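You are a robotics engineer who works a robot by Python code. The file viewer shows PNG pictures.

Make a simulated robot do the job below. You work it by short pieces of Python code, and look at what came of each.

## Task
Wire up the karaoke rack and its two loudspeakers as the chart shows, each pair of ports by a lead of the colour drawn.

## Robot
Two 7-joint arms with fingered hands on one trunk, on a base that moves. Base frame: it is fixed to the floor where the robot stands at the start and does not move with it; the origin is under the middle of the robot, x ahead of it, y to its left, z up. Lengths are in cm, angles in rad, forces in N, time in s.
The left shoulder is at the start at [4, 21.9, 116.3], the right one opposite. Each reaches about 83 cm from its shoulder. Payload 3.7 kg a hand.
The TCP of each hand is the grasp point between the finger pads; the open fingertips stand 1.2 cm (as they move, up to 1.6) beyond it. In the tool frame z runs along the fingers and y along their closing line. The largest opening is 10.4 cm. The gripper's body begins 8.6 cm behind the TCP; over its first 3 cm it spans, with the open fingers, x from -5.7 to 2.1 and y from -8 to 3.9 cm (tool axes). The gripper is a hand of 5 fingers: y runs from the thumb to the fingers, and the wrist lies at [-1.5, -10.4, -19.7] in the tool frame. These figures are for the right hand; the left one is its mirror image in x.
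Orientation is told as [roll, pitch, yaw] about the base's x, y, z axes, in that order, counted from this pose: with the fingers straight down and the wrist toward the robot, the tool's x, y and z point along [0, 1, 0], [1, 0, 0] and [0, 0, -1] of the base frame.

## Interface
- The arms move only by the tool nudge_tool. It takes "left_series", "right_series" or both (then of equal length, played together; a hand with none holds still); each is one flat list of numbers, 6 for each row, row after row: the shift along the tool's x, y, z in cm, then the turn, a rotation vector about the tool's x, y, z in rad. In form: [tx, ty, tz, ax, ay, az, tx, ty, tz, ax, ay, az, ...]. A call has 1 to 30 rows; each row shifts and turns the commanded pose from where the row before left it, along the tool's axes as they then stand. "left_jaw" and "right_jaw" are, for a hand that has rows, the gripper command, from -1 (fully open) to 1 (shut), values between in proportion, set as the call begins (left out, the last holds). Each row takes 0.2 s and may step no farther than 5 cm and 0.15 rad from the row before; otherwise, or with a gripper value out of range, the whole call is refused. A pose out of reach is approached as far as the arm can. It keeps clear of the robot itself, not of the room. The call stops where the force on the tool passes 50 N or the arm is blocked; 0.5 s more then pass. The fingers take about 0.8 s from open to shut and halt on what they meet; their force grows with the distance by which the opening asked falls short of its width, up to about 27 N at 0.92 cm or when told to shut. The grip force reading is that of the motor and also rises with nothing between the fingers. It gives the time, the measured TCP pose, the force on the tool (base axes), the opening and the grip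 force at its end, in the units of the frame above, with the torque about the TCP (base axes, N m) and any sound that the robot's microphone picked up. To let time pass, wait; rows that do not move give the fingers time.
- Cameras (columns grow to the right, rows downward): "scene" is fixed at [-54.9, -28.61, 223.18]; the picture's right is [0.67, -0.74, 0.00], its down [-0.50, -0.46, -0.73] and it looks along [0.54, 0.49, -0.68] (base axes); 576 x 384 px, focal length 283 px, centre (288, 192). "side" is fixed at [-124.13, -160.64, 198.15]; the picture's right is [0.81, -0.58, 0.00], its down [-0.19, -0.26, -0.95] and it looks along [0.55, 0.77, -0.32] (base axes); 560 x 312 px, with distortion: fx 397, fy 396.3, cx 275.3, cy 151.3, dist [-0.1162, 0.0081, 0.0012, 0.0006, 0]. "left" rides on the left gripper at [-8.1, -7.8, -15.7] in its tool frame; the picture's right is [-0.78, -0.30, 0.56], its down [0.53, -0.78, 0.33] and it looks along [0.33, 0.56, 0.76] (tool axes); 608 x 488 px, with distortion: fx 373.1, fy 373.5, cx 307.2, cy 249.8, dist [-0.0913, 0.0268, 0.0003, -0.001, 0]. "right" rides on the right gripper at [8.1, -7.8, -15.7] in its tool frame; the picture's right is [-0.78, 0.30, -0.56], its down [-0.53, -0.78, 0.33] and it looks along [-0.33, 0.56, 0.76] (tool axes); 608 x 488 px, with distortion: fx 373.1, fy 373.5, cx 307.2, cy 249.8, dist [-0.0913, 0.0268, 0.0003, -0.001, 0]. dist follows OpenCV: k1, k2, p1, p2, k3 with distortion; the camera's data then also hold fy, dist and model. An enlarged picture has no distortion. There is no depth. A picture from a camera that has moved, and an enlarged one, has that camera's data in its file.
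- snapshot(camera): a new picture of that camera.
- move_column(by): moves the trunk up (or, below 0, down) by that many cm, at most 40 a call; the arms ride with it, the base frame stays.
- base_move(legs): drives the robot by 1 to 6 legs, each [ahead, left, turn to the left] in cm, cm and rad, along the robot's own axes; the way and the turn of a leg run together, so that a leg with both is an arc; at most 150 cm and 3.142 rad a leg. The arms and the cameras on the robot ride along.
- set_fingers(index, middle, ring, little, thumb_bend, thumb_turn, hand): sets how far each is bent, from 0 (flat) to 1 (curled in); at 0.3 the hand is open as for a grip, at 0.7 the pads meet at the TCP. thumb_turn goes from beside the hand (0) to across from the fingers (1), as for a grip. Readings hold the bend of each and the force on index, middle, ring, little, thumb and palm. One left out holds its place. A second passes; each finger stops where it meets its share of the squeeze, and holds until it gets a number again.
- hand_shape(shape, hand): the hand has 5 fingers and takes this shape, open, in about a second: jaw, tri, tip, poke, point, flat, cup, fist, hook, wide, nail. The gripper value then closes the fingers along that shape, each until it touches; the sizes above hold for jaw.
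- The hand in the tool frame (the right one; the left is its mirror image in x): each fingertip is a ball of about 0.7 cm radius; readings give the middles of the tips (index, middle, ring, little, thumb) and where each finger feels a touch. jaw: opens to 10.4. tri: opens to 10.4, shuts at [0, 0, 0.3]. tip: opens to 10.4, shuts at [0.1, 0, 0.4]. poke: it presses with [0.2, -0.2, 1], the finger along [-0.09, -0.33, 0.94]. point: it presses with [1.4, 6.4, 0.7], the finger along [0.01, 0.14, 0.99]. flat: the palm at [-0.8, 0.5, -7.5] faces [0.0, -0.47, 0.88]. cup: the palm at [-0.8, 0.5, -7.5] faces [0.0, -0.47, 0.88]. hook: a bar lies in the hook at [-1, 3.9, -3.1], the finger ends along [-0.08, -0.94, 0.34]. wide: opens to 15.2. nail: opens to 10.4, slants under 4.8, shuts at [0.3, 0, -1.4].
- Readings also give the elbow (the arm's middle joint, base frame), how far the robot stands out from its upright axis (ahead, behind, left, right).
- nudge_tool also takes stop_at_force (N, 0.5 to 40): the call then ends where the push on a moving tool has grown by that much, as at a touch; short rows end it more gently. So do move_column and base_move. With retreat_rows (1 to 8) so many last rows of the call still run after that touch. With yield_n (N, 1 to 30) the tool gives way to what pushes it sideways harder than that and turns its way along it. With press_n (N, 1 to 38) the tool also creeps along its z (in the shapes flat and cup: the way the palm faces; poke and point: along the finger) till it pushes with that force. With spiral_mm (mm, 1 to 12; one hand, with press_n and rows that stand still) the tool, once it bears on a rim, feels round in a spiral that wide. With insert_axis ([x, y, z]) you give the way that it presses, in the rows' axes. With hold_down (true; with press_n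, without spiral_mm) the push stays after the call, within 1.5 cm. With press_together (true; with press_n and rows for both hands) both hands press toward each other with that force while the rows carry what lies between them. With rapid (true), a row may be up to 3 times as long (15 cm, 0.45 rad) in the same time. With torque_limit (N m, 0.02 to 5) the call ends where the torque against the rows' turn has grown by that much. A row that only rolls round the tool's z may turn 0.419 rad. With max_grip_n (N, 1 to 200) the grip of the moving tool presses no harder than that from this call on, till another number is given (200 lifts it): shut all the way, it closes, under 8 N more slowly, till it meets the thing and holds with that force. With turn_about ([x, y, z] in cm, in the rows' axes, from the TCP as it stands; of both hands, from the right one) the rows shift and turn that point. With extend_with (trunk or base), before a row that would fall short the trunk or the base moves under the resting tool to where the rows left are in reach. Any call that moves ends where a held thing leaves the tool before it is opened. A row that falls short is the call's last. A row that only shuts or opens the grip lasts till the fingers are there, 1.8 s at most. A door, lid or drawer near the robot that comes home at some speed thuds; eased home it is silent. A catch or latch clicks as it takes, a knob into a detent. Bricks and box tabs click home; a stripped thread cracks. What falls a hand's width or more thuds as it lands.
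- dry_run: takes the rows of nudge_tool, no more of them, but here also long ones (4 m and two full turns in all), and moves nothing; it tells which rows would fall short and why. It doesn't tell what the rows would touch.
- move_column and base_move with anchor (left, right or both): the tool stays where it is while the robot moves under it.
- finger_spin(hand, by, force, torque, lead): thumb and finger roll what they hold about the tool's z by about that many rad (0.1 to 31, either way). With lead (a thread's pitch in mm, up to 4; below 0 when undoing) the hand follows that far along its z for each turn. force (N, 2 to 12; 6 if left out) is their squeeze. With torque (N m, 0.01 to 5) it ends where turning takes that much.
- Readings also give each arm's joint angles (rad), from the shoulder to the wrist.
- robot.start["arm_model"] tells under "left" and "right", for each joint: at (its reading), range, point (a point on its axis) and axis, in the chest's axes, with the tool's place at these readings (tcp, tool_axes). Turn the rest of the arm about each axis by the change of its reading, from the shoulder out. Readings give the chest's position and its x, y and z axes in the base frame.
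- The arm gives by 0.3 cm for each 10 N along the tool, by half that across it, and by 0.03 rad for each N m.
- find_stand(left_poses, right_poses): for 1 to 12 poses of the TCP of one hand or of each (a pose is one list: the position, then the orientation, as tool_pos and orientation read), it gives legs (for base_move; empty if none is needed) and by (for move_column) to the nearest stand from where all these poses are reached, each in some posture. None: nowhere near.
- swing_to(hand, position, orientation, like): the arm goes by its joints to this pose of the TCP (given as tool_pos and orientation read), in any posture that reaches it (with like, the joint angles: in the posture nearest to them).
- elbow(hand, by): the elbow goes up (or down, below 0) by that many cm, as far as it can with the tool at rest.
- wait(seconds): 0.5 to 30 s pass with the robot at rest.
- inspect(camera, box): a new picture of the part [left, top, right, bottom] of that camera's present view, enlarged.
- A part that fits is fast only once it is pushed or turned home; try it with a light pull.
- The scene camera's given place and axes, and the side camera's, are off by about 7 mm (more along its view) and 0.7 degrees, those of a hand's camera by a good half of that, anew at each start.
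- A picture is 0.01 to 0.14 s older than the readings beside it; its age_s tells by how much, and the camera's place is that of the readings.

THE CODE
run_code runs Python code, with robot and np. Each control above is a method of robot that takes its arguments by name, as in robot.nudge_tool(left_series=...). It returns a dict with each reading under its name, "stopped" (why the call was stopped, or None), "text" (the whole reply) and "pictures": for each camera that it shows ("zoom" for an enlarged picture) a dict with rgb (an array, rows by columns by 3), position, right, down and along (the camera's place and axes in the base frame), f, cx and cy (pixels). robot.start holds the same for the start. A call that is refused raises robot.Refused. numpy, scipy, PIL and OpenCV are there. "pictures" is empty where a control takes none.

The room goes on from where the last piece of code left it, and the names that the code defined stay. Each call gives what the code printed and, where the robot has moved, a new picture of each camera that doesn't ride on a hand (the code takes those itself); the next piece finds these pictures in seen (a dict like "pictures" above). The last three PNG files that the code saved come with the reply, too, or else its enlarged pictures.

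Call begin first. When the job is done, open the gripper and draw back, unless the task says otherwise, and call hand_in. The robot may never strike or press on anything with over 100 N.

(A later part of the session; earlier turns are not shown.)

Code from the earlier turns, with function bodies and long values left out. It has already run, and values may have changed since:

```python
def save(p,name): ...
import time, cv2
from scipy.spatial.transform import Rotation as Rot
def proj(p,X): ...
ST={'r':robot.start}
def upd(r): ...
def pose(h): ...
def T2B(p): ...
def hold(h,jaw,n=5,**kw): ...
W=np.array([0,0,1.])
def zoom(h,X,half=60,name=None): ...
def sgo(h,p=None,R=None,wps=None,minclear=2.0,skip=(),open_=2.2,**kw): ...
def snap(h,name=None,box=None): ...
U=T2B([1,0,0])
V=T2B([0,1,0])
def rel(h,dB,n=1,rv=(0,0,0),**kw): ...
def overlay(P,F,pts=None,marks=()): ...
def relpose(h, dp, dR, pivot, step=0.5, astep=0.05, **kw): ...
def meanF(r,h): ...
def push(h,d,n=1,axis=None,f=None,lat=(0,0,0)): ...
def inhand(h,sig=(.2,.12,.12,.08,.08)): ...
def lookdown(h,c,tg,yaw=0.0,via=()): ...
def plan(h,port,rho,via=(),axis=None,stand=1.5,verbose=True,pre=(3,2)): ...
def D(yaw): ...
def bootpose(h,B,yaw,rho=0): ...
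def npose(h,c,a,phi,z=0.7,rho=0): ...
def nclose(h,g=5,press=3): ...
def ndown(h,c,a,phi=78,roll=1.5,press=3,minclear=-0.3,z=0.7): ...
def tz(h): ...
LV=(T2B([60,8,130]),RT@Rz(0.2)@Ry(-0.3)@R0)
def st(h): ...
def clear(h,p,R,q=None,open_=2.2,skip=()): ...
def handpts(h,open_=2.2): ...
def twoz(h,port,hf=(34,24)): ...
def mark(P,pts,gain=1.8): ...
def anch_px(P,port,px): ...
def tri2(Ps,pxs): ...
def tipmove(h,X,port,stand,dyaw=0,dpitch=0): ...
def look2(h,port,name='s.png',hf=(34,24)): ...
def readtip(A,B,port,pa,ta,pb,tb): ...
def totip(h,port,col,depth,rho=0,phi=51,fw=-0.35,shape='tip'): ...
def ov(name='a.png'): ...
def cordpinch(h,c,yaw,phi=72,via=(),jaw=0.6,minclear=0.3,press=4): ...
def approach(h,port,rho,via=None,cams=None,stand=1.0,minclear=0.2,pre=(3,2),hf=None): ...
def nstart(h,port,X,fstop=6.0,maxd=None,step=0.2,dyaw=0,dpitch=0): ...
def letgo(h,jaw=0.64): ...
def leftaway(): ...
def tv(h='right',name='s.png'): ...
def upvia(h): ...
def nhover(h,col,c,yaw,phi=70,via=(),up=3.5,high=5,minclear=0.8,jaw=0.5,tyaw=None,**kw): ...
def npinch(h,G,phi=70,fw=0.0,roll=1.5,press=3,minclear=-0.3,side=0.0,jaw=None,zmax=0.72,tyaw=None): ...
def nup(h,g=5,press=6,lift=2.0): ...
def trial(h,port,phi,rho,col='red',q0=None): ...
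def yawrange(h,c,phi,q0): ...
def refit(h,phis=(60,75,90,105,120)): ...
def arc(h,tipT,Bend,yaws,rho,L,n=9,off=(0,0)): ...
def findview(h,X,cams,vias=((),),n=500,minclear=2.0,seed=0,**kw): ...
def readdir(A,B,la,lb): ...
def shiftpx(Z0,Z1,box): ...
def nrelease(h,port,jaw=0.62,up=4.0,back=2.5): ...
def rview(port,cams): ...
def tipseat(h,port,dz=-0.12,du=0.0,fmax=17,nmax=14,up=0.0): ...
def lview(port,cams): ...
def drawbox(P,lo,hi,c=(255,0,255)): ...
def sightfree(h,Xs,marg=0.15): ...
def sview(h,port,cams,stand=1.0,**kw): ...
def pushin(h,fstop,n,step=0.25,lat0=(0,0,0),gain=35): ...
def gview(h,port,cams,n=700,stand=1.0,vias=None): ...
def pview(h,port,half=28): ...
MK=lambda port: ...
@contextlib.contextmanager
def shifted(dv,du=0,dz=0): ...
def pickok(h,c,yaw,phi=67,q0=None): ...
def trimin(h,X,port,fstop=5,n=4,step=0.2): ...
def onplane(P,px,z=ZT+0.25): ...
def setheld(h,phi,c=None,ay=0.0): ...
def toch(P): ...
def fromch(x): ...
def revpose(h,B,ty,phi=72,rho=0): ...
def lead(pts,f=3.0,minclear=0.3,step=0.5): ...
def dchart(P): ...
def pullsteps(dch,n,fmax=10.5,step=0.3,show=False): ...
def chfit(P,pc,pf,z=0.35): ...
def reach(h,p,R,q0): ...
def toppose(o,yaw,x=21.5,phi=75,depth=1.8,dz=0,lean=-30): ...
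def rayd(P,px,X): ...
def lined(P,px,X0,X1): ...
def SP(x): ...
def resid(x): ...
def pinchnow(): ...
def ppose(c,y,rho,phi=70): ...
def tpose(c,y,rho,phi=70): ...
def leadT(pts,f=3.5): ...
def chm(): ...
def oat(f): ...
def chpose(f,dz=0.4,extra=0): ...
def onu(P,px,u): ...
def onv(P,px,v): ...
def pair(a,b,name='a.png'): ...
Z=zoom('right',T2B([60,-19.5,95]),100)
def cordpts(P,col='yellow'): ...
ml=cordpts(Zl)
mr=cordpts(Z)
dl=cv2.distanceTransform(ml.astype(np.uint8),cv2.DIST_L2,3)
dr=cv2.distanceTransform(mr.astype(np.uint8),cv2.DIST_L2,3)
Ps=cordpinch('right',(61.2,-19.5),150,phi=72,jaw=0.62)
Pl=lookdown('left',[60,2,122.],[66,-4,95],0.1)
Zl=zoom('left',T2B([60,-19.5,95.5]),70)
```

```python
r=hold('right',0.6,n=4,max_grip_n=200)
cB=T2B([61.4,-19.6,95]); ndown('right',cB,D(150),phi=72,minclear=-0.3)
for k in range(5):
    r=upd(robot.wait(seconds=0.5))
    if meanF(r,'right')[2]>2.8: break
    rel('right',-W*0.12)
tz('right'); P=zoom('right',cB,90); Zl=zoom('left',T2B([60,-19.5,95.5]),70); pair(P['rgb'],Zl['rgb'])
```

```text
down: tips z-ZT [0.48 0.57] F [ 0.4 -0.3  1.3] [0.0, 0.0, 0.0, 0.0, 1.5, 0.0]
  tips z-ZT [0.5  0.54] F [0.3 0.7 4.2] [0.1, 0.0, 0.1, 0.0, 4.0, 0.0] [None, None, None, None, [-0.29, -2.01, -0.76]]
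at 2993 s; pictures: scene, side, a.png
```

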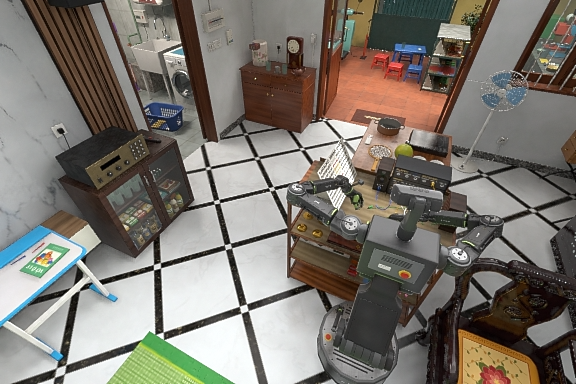

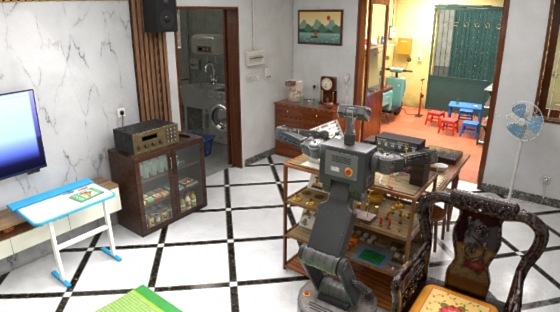

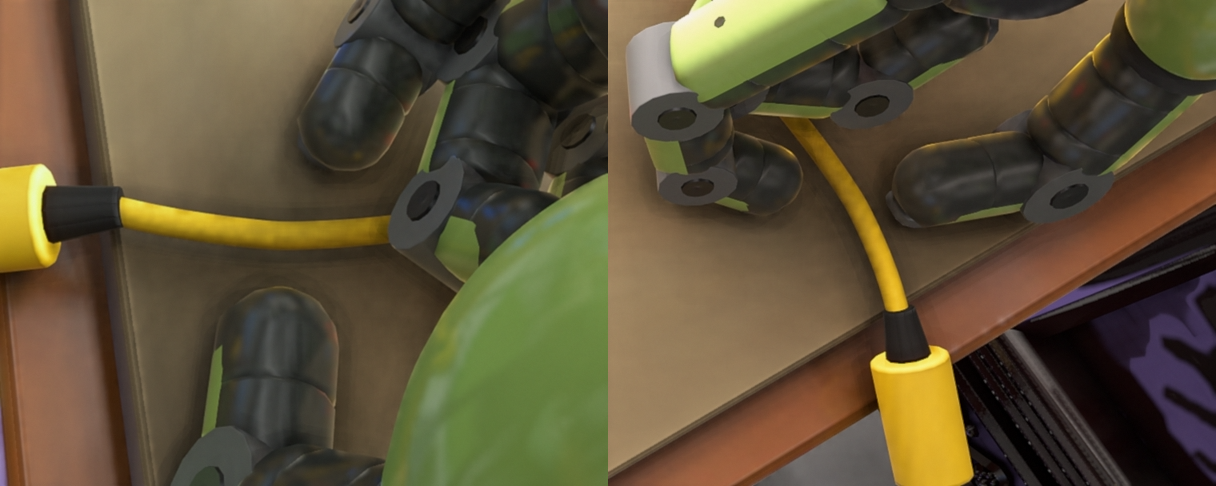

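```python
p,R=pose('right'); tp=np.array(ST['r']['right_fingertips'])@R.T+p
ax=np.cross(tp[0]-tp[4],-W); ax/=np.linalg.norm(ax)
r=relpose('right',np.zeros(3),Rot.from_rotvec(ax*np.radians(2.0)).as_matrix(),tp[4]); upd(robot.wait(seconds=0.5)); tz('right')
nclose('right',g=8,press=6); st('right'); P=zoom('right',cB,90)
r=rel('right',W*1.2,2); upd(robot.wait(seconds=0.5)); st('right')
Zl=zoom('left',T2B([60,-19.5,95.5]),70); pair(P['rgb'],Zl['rgb'])
```

```text
tips z-ZT [0.36 0.51] F [0.1 0.1 3.4] [0.1, 0.0, 0.0, 0.0, 3.9, 0.0] [None, None, None, None, [-0.18, -2.09, -0.76]]
  closed  [2.1, 0.0, 0.0, 0.0, 2.7, 0.0] 0.0 [0.37 0.55]
   2.1 2.7 [0.47, 0.24, -1.47] [0.42, -1.27, -1.67] F [0.5 0.7 5.4] gf 8.3 w 0.0 [0.77, 0.95, 0.97, 0.98, 1.0, 1.0]
   0.0 0.0 [0.5, 0.21, -1.38] [0.33, -1.21, -1.51] F [0.4 0.  0.1] gf 3.7 w 0.0 [0.77, 0.98, 1.0, 1.0, 0.5, 1.0]
at 2997 s; pictures: scene, side, a.png
```

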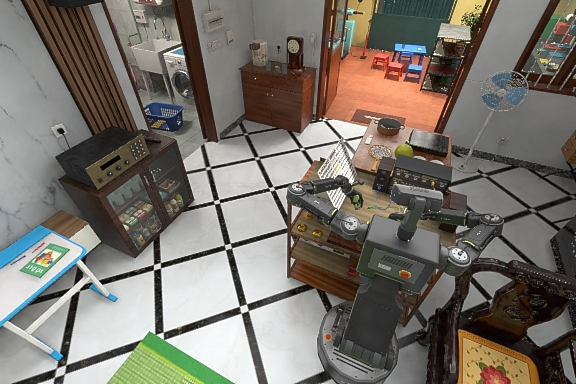

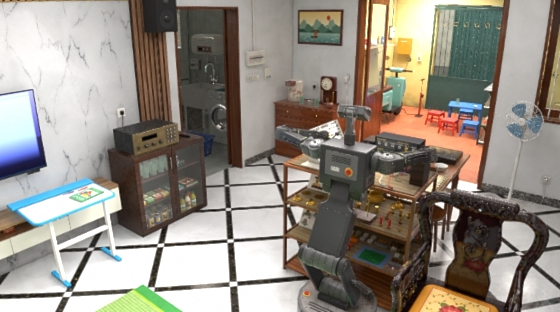

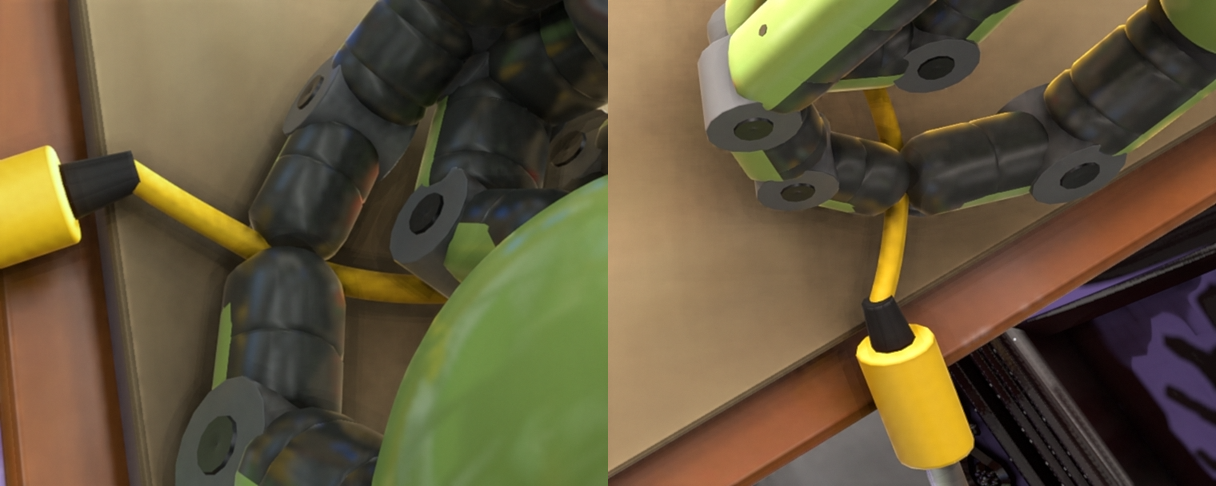

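```python
r=rel('right',W*2.0+U*0.7,4); upd(robot.wait(seconds=0.5)); st('right')
P=zoom('right',cB+W*2,130); Zl=zoom('left',T2B([60,-19.5,97]),80); pair(P['rgb'],Zl['rgb'])
```

```text
0.0 0.0 [0.5, 0.21, -1.38] [0.33, -1.21, -1.51] F [-0.5  0.  -0.1] gf 3.8 w 0.0 [0.77, 0.98, 1.0, 1.0, 0.5, 1.0]
at 2999 s; pictures: scene, side, a.png
```

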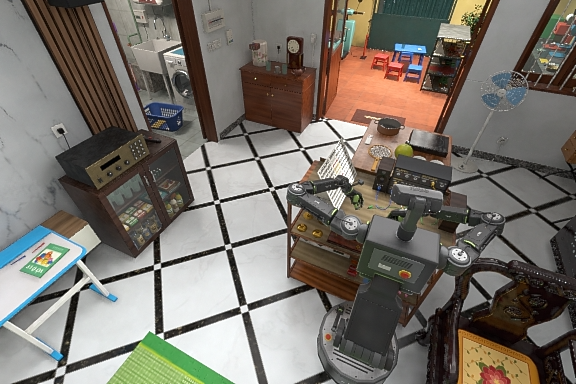

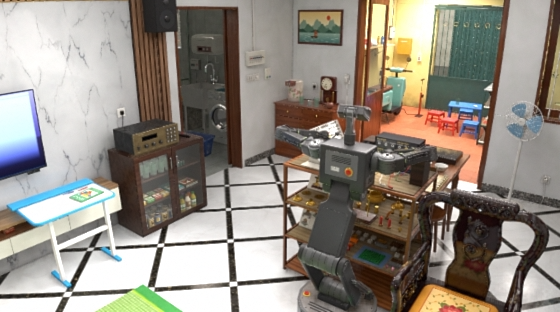

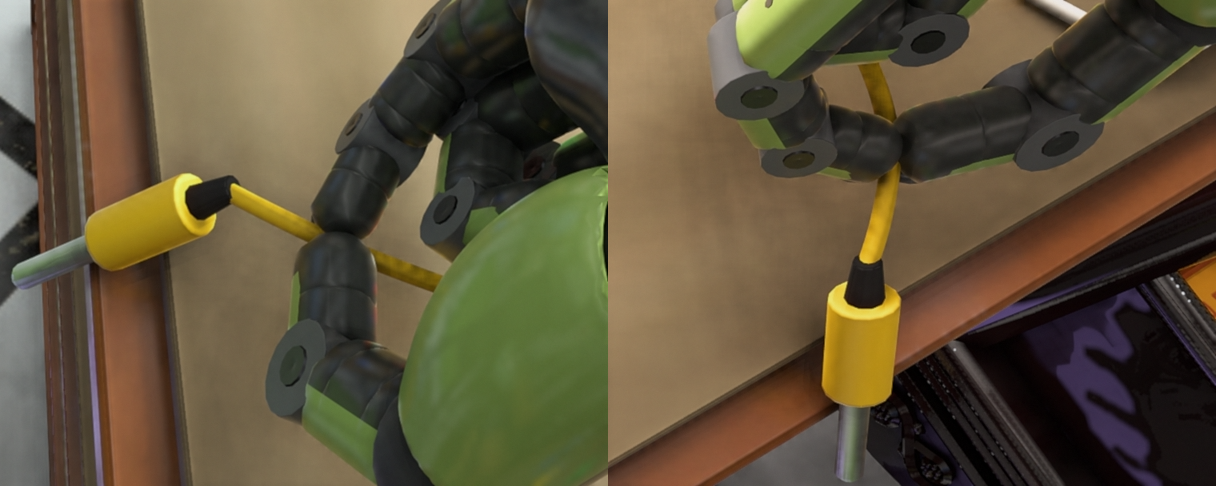

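```python
p,R=pose('left'); sgo('left',wps=[(p+W*10,R),(T2B([64,12,128]),LV[1])],skip=('tips',))
def cp(c,yaw,phi=72,h='right'):
    pg,Rg=npose(h,T2B([c[0],c[1],95]),D(yaw),phi); return pg+W*c[2],Rg
sgo('right',wps=[cp((63,-19,7),150),cp((65,-12,8),125),cp((66.5,-4.5,8),105)],skip=('tips','table'),step=0.8,astep=0.04,open_=1.3)
upd(robot.wait(seconds=1)); P1=snap('right')
sgo('right',wps=[cp((66.8,-5,4),105),cp((67.3,-6.5,1.0),105)],skip=('tips','table'),step=0.6,open_=1.3,minclear=1)
upd(robot.wait(seconds=0.5)); P2=snap('right'); pair(P1['rgb'],P2['rgb'])
```

```text
left t=3002.6 stop: None uvz [ 63.96  11.88 128.02] F(uvz) [-0.16  0.15 -0.4 ] w 2.35 gf 0.0 q [ 2.52  1.38 -1.7   2.19 -1.75  1.57 -2.22]
right t=3009.1 stop: None uvz [ 66.97  -4.2  101.98] F(uvz) [-0.59 -0.55 -0.7 ] w 0.0 gf 3.9 q [ 1.72  0.02 -1.77  1.73 -2.16  1.07 -1.33]
right t=3013.9 stop: None uvz [67.8  -6.35 95.05] F(uvz) [ 0.7  -0.11  0.2 ] w 0.0 gf 3.5 q [ 1.59  0.06 -1.88  1.73 -2.33  0.99 -1.28]
at 3014 s; pictures: scene, side, a.png
```

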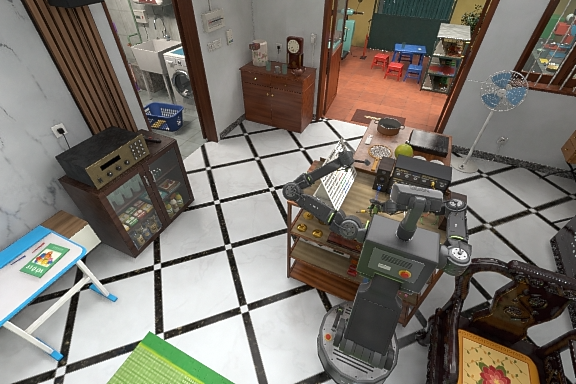

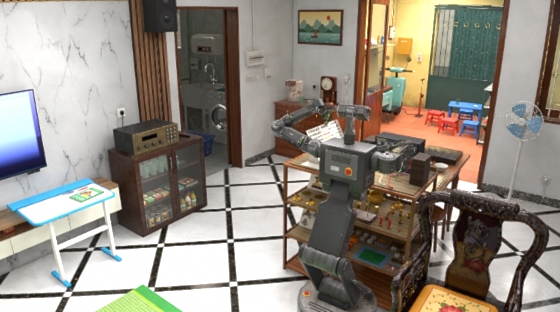

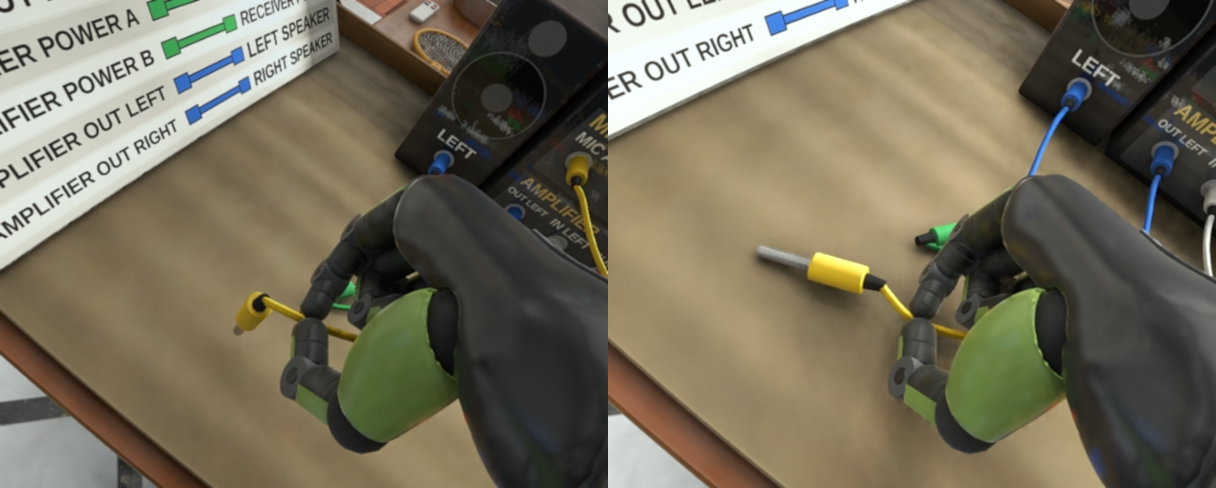

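```python
rel('right',-W*0.7,2); r=hold('right',0.5,n=4,max_grip_n=200)
r=rel('right',W*4,4); upd(robot.wait(seconds=0.7)); P=snap('right'); save(P,'a.png')
im=np.asarray(P['rgb'])
```

```text
at 3019 s; pictures: scene, side, a.png
```

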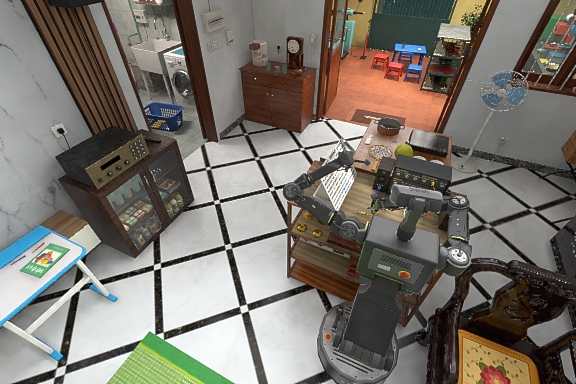

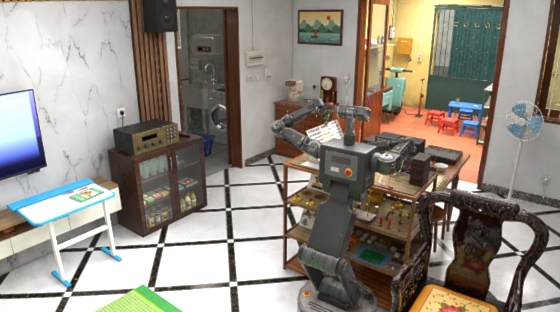

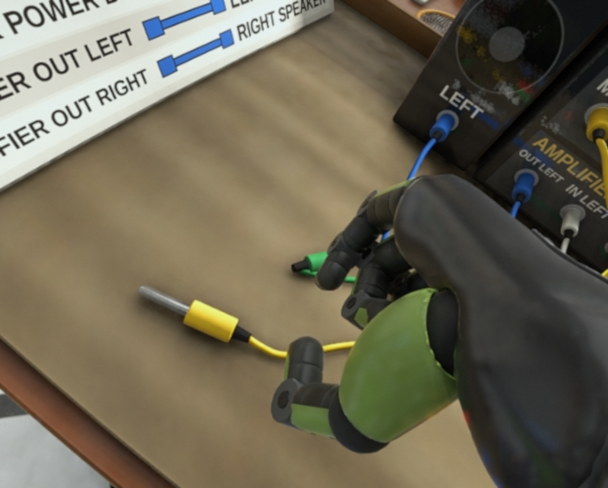

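```python
def plugpx(P,pc,pt,z=95.4):
    c=onplane(P,pc,z); t=onplane(P,pt,z); y=np.degrees(np.arctan2(t[1]-c[1],t[0]-c[0])); print('plug',c.round(1),round(y,1)); return c[:2],y
c_,y_=plugpx(P,(211,320),(141,291))
G=nhover('right','yellow',c_,y_,phi=64,jaw=0.5,high=2)
```

```text
plug [65.9 -2.2 95.4] 106.0
yellow c [65.94 -2.33 95.43] yaw 105.7 pitch 3.9 r 0.700 L 2.600 [(0.43, 117)]
at 3020 s; pictures: scene, side, 3610_zoom.png
```

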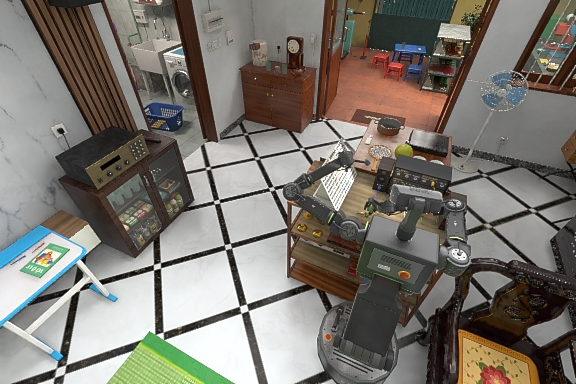

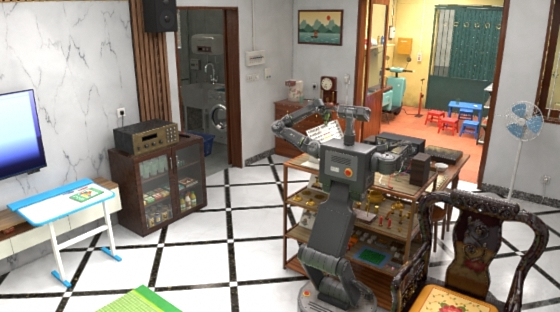

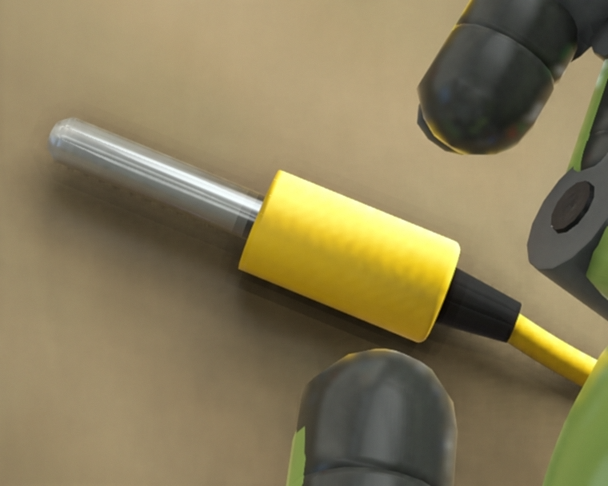

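```python
a,G2=npinch('right',G,phi=64,fw=-0.25)
F=nup('right',g=16,press=6)
pair(ST['Zd']['rgb'],overlay(F['Z'],F))
for rho in (5,0,-5,-10): print(rho,plan('right','T6',rho,via=[bootpose('right',(73,-37,115),5,0)],stand=1.1,verbose=False)[1]['clear'])
```

```text
tips z-ZT [0.64 0.5 ] F [0.1 0.9 2.2] [0.0, 0.0, 0.1, 0.0, 2.8, 0.0] [None, None, None, None, [-0.09, -2.29, -0.87]]
  closed  [15.9, 0.1, 0.0, 0.0, 21.7, 0.0] 0.65 [0.53 0.47]
  held 8.0 8.1 ct [ 0.61 -0.17 -1.35] at [0.92 0.02 0.38] [(0.4, 102)] tips [0.32, 1.0, -1.34] [0.34, -1.31, -1.56]
  phi 67.4 [-0.02  0.3 ]
   8.0 8.1 [0.32, 1.0, -1.34] [0.34, -1.31, -1.56] F [ 0.1  0.2 -0. ] gf 6.9 w 0.66 [0.74, 1.0, 1.0, 1.0, 0.5, 1.0]
5 (0.4, 'spkR', 'hand', 4)
0 (0.3, 'pT5', 'hand', 11)
-5 (-0.0, 'pT5', 'hand', 11)
-10 (-0.3, 'pT5', 'hand', 11)
at 3029 s; pictures: scene, side, a.png
```

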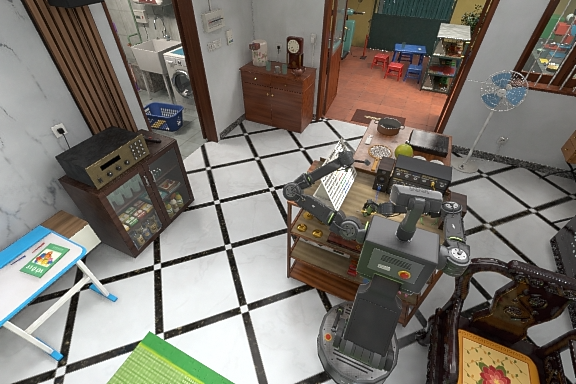

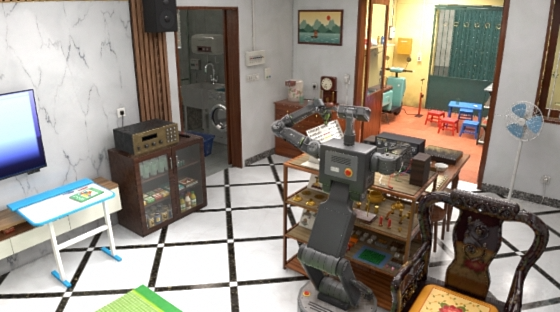

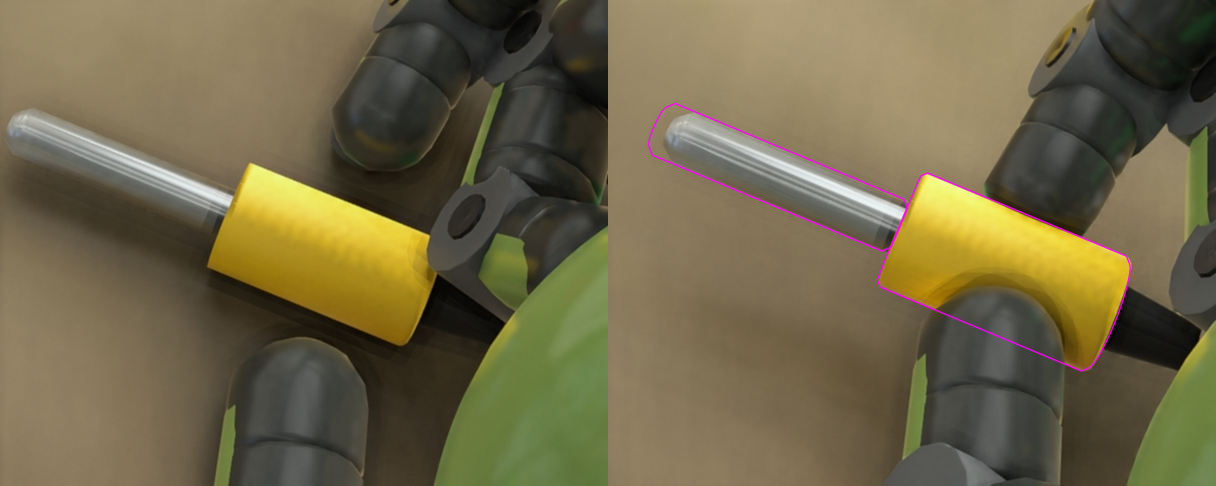

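```python
via=[bootpose('right',(65,-14,100),92,0),bootpose('right',(64.5,-25,102),70,0),bootpose('right',(68,-33,109),40,0),bootpose('right',(75,-39,115.5),5,0)]
wps,c=plan('right','T6',3,via=via,stand=1.1)
sgo('right',wps=via,minclear=0.5,skip=('tips',),open_=1.3,step=0.9,astep=0.05,stop_at_force=5); upd(robot.wait(seconds=0.5)); st('right')
Pl=lookdown('left',[62,-2,135.],[78,-14,100],0.1)
pair(snap('right')['rgb'],zoom('left',T2B([80,-30,108]),150)['rgb'])
```

```text
check right clear (0.5, 'pT5', 'hand', 11) margin 0.24 err 0.00 q [ 1.92  0.23 -1.99  1.09 -1.78  1.64 -0.65]
right t=3048.3 stop: None uvz [ 76.95 -38.96 114.05] F(uvz) [-1.46  0.03 -0.2 ] w 0.67 gf 7.2 q [ 2.15  0.4  -2.    1.75 -1.66  1.77 -0.34]
   9.0 9.3 [0.32, 1.0, -1.34] [0.27, -1.28, -1.51] F [ 0.2  0.1 -0.2] gf 7.2 w 0.67 [0.74, 1.0, 1.0, 1.0, 0.5, 1.0]
at 3051 s; pictures: scene, side, a.png
```

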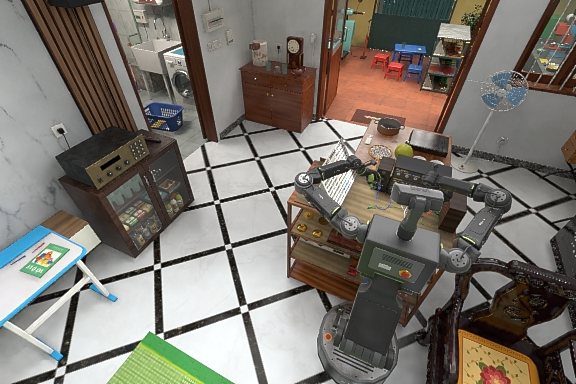

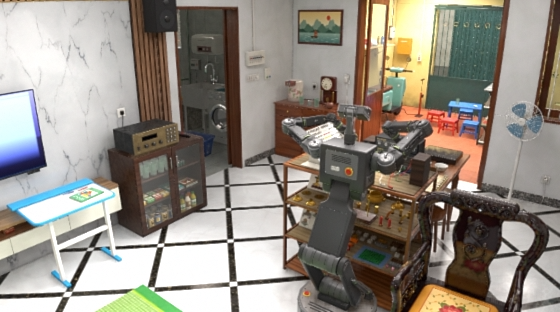

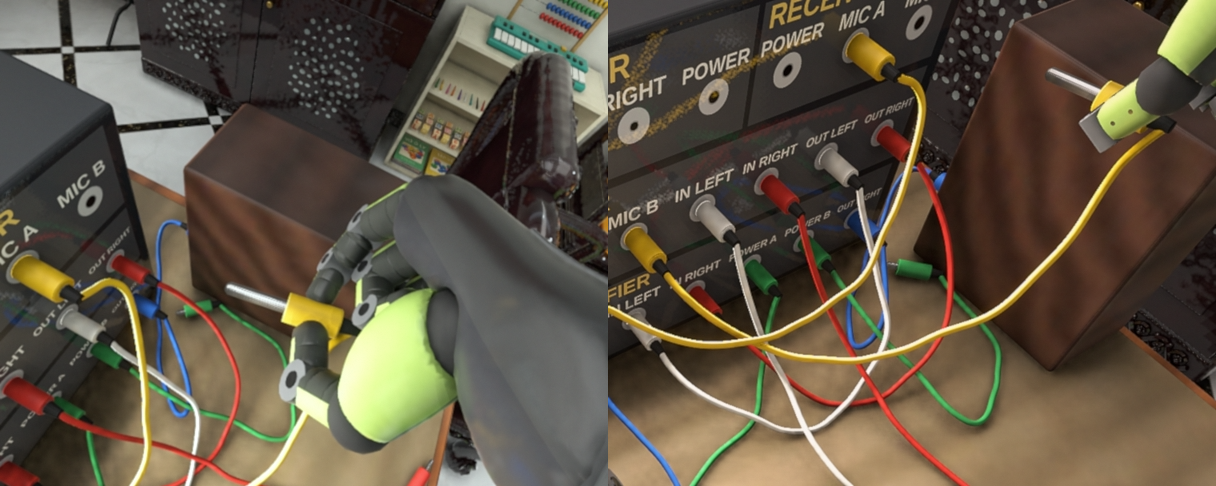

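```python
F=inhand('right',sig=(.1,.08,.08,.05,.05))
wps,c=plan('right','T6',3,stand=1.1)
sgo('right',wps=wps,minclear=0.2,skip=('tips',),open_=1.3,step=0.8,stop_at_force=4); upd(robot.wait(seconds=0.5))
ok=sview('left','T6',[[80,-12,126],[78,-14,125],[82,-10,127],[80,-18,127],[76,-12,124]],n=1000)
A,B=look2('right','T6',hf=(40,26))
```

```text
held 9.0 9.5 ct [ 0.49 -0.16 -1.33] at [ 0.92 -0.06  0.4 ] [(0.5, 101)] tips [0.32, 1.0, -1.34] [0.27, -1.28, -1.51]
check right clear (0.5, 'pT5', 'hand', 10) margin 0.29 err 0.00 q [ 1.91  0.2  -2.01  1.06 -1.76  1.67 -0.58]
right t=3055.6 stop: None uvz [ 85.84 -40.09 110.77] F(uvz) [-0.5  -0.26  0.2 ] w 0.67 gf 6.6 q [ 2.    0.28 -2.06  1.32 -1.7   1.68 -0.43]
  candidates 177
  cam [ 74.42 -12.02 125.87] tcp [ 76.64 -19.95 108.75]
T6 T6
at 3059 s; pictures: scene, side, s.png
```

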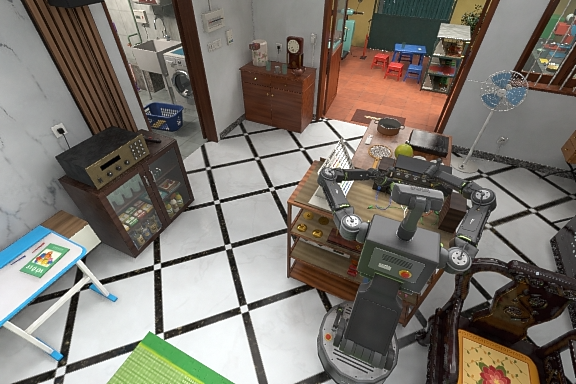

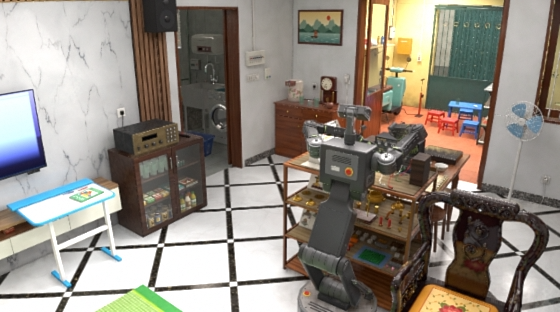

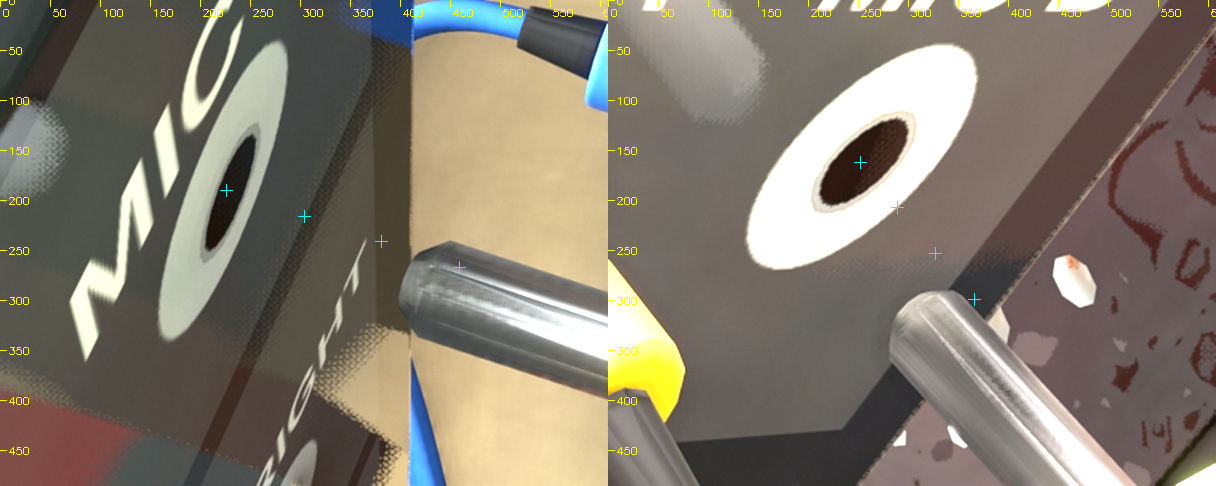

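```python
X=readtip(A,B,'T6',(230,192),(408,280),(256,162),(303,313))
y,pt=readdir(A,B,[(600,346),(408,280)],[(467,485),(305,315)])
```

```text
tip-port [-1.15  0.02 -0.42] [0.012, 0.012] pinch->tip yaw -2.0 pitch -5.5
  dir yaw -2.7 pitch -4.8 (planes 44 deg apart)
at 3059 s; pictures: none, as the robot has not moved
```

```python
r=tipmove('right',X,'T6',0.5,2.3,4.5); st('right')
A,B=look2('right','T6',hf=(40,26))
```

```text
9.0 9.4 [0.32, 1.0, -1.34] [0.27, -1.28, -1.51] F [ 0.1  0.2 -0.3] gf 7.4 w 0.67 [0.74, 1.0, 1.0, 1.0, 0.5, 1.0]
T6 T6
at 3060 s; pictures: scene, side, s.png
```

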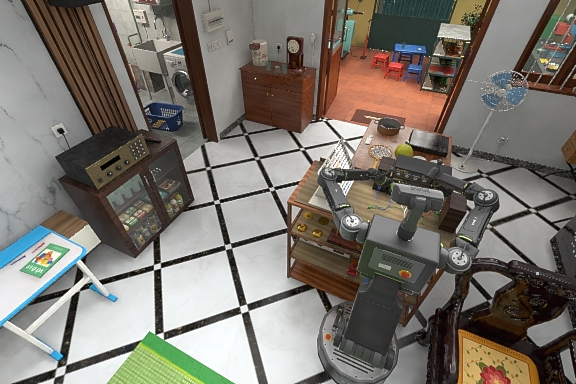

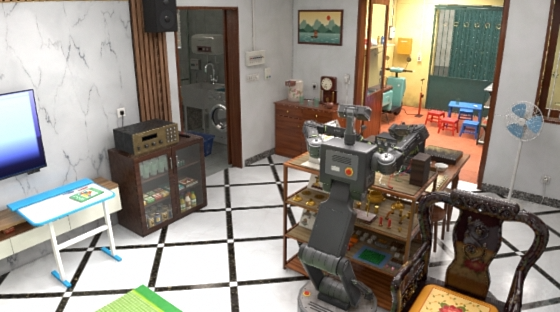

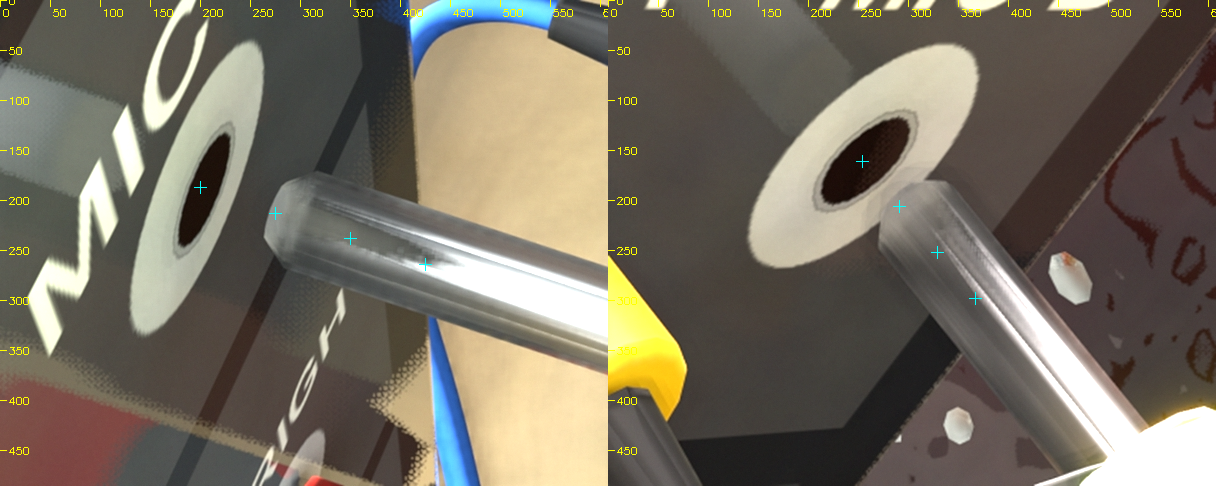

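```python
X=readtip(A,B,'T6',(204,189),(274,212),(257,161),(294,204))
y,pt=readdir(A,B,[(600,316),(274,212)],[(495,445),(296,206)])
r=trimin('right',X,'T6',fstop=5,n=6,step=0.25)
A,B=look2('right','T6',hf=(60,50))
```

```text
tip-port [-0.47 -0.01  0.  ] [0.007, 0.007] pinch->tip yaw 0.1 pitch -1.6
  dir yaw 1.3 pitch 0.6 (planes 43 deg apart)
  trim [ 0.    0.01 -0.  ] 0.47
  push 0.35  uvz [ 86.9  -40.34 110.92] F [-0.2  0.1 -0.1] T [ 0.   -0.02 -0.05] fing 8.9 9.4  
  push 0.25  uvz [ 87.13 -40.31 110.89] F [ 0.1 -0.1 -0.1] T [0.01 0.01 0.03] fing 9.0 9.3  
  push 0.25  uvz [ 87.41 -40.14 111.05] F [ 0.1  0.1 -0.1] T [-0.01  0.03 -0.02] fing 9.1 9.4  
  push 0.25  uvz [ 87.57 -40.17 110.87] F [-0.1 -0.1 -0.1] T [ 0.   -0.02  0.  ] fing 9.0 9.4  
  push 0.25  uvz [ 87.82 -40.22 110.74] F [-0.1  0.   0. ] T [ 0.03 -0.01 -0.05] fing 8.9 8.8  
  push 0.25  uvz [ 88.16 -40.24 110.84] F [-3.2 -0.5  0.1] T [-0.04 -0.05  0.01] fing 15.6 16.1  
  push 0.25  uvz [ 88.33 -40.22 110.79] F [-3.2  0.2  0.4] T [-0.01 -0.05  0.  ] fing 15.0 15.5  
   15.0 15.5 [0.36, 0.92, -1.28] [0.12, -1.34, -1.59] F [-3.2  0.2  0.4] gf 16.2 w 0.6 [0.74, 1.0, 1.0, 1.0, 0.5, 1.0]
None T6
at 3068 s; pictures: scene, side, s.png
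```

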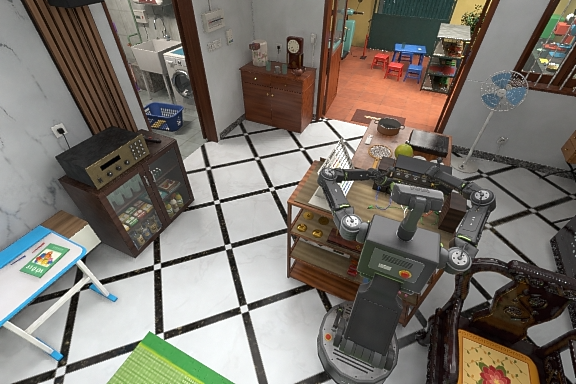

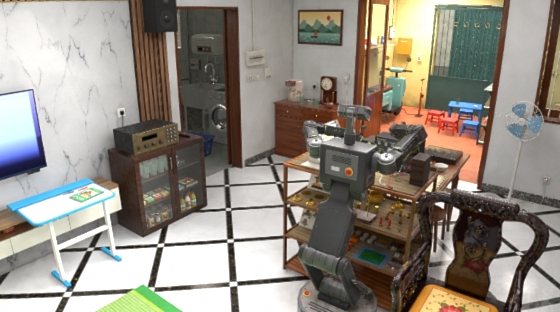

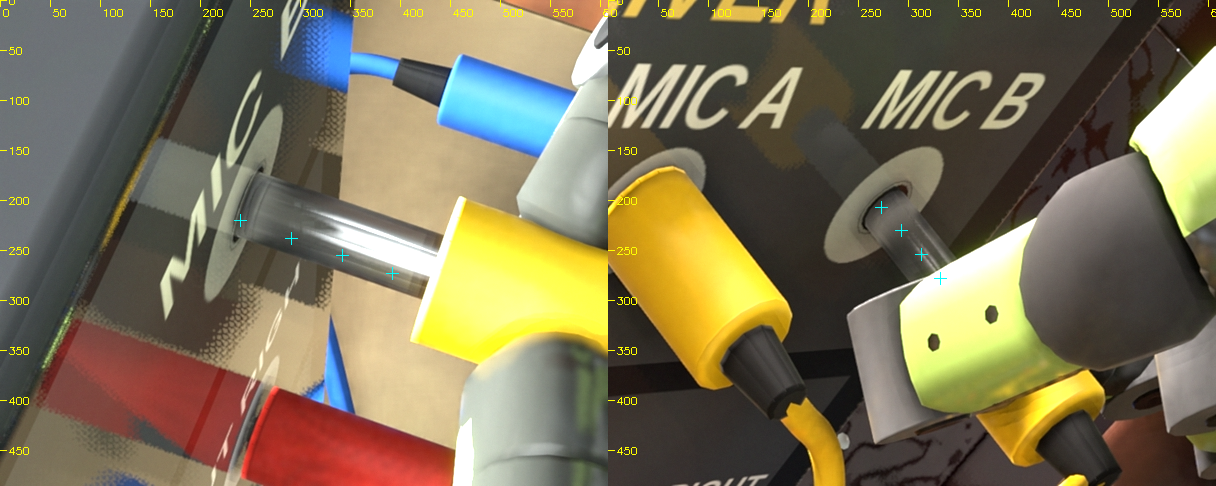

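```python
hold('right',1,n=2,max_grip_n=18)
r=pushin('right',14,11,step=0.22)
A,B=look2('right','T6',hf=(60,50))
```

```text
push 0.22  uvz [ 88.39 -40.21 110.91] F [-4.8  0.1  0.6] T [-0.01 -0.06 -0.05] fing 17.6 17.5  
  push 0.22  uvz [ 88.72 -40.27 111.01] F [-5.1  0.7  0.4] T [-0.02 -0.04 -0.06] fing 17.5 17.4  
  push 0.22  uvz [ 88.81 -40.26 111.07] F [-7.4  0.  -1. ] T [-0.01 -0.06 -0.07] fing 18.1 17.6  
  push 0.22  uvz [ 88.94 -40.18 110.94] F [-7.6  1.2  0.4] T [-0.   -0.07  0.04] fing 17.3 18.1  
  push 0.22  uvz [ 88.97 -40.12 110.98] F [-8.9  0.9  1. ] T [ 0.01 -0.14  0.03] fing 17.1 18.3  
  push 0.22  uvz [ 89.38 -40.1  111.01] F [-8.2  0.5  1.2] T [-0.02 -0.06  0.07] fing 16.9 17.9  
  push 0.22  uvz [ 89.61 -40.15 110.89] F [-8.   0.8  1. ] T [-0.   -0.1   0.06] fing 17.0 18.0  
  push 0.22  uvz [ 89.81 -40.03 111.01] F [-8.5  0.4  1. ] T [ 0.01 -0.09  0.07] fing 17.5 18.1  
  push 0.22  uvz [ 90.02 -40.13 110.97] F [-8.1  0.5  0.2] T [-0.01 -0.13  0.02] fing 17.6 18.1  
  push 0.22  uvz [ 90.09 -40.14 110.92] F [-8.4  0.9  1. ] T [-0.02 -0.11  0.06] fing 17.5 18.4 ['heard: snap'] 
   17.5 18.4 [0.33, 0.9, -1.27] [0.26, -1.29, -1.64] F [-8.4  0.9  1. ] gf 18.0 w 0.63 [0.74, 1.0, 1.0, 1.0, 0.5, 1.0]
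None None
at 3078 s; pictures: scene, side, s.png
```

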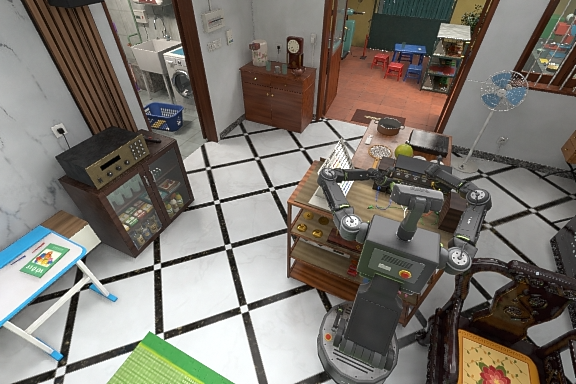

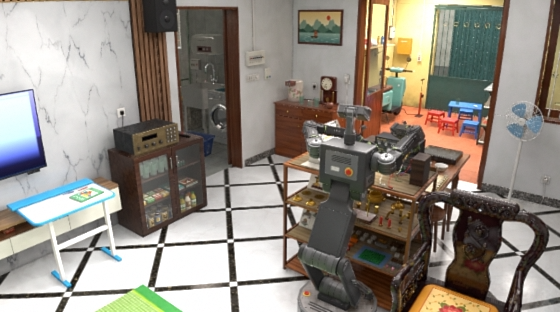

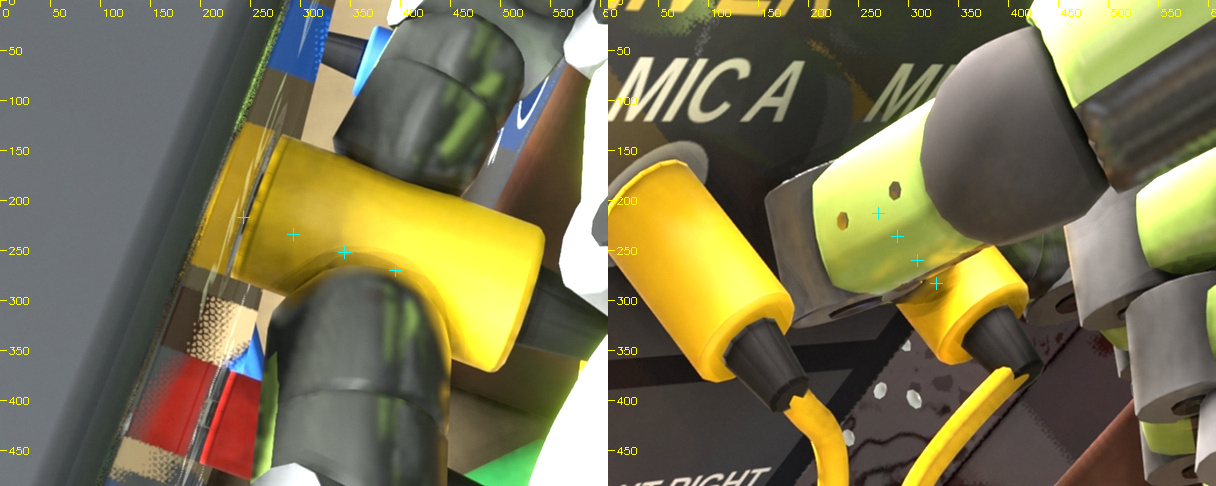

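```python
r=push('right',0.1)
nrelease('right','T6',jaw=0.6)
p,R=pose('left'); sgo('left',p+W*10+V*3-U*5,R,skip=('tips',))
Pl,Pr=ov()
Pl2=lookdown('left',[58,-6,128.],[84,-16,102],0.1); save(Pl2,'b.png'); save(zoom('left',T2B([86,-28,105]),170),'c.png')
```

```text
push 0.10  uvz [ 90.24 -39.97 110.84] F [-9.7  0.2  0.4] T [ 0.01 -0.14  0.05] fing 18.2 18.3  
  pull test 4.2 N 16.1
left t=3087.4 stop: None uvz [ 71.45 -16.97 118.72] F(uvz) [-0.01  0.32  0.2 ] w 2.35 gf 0.1 q [ 1.98  0.9  -1.81  1.84 -0.99  0.68 -2.23]
at 3097 s; pictures: scene, side, a.png, b.png, c.png
```

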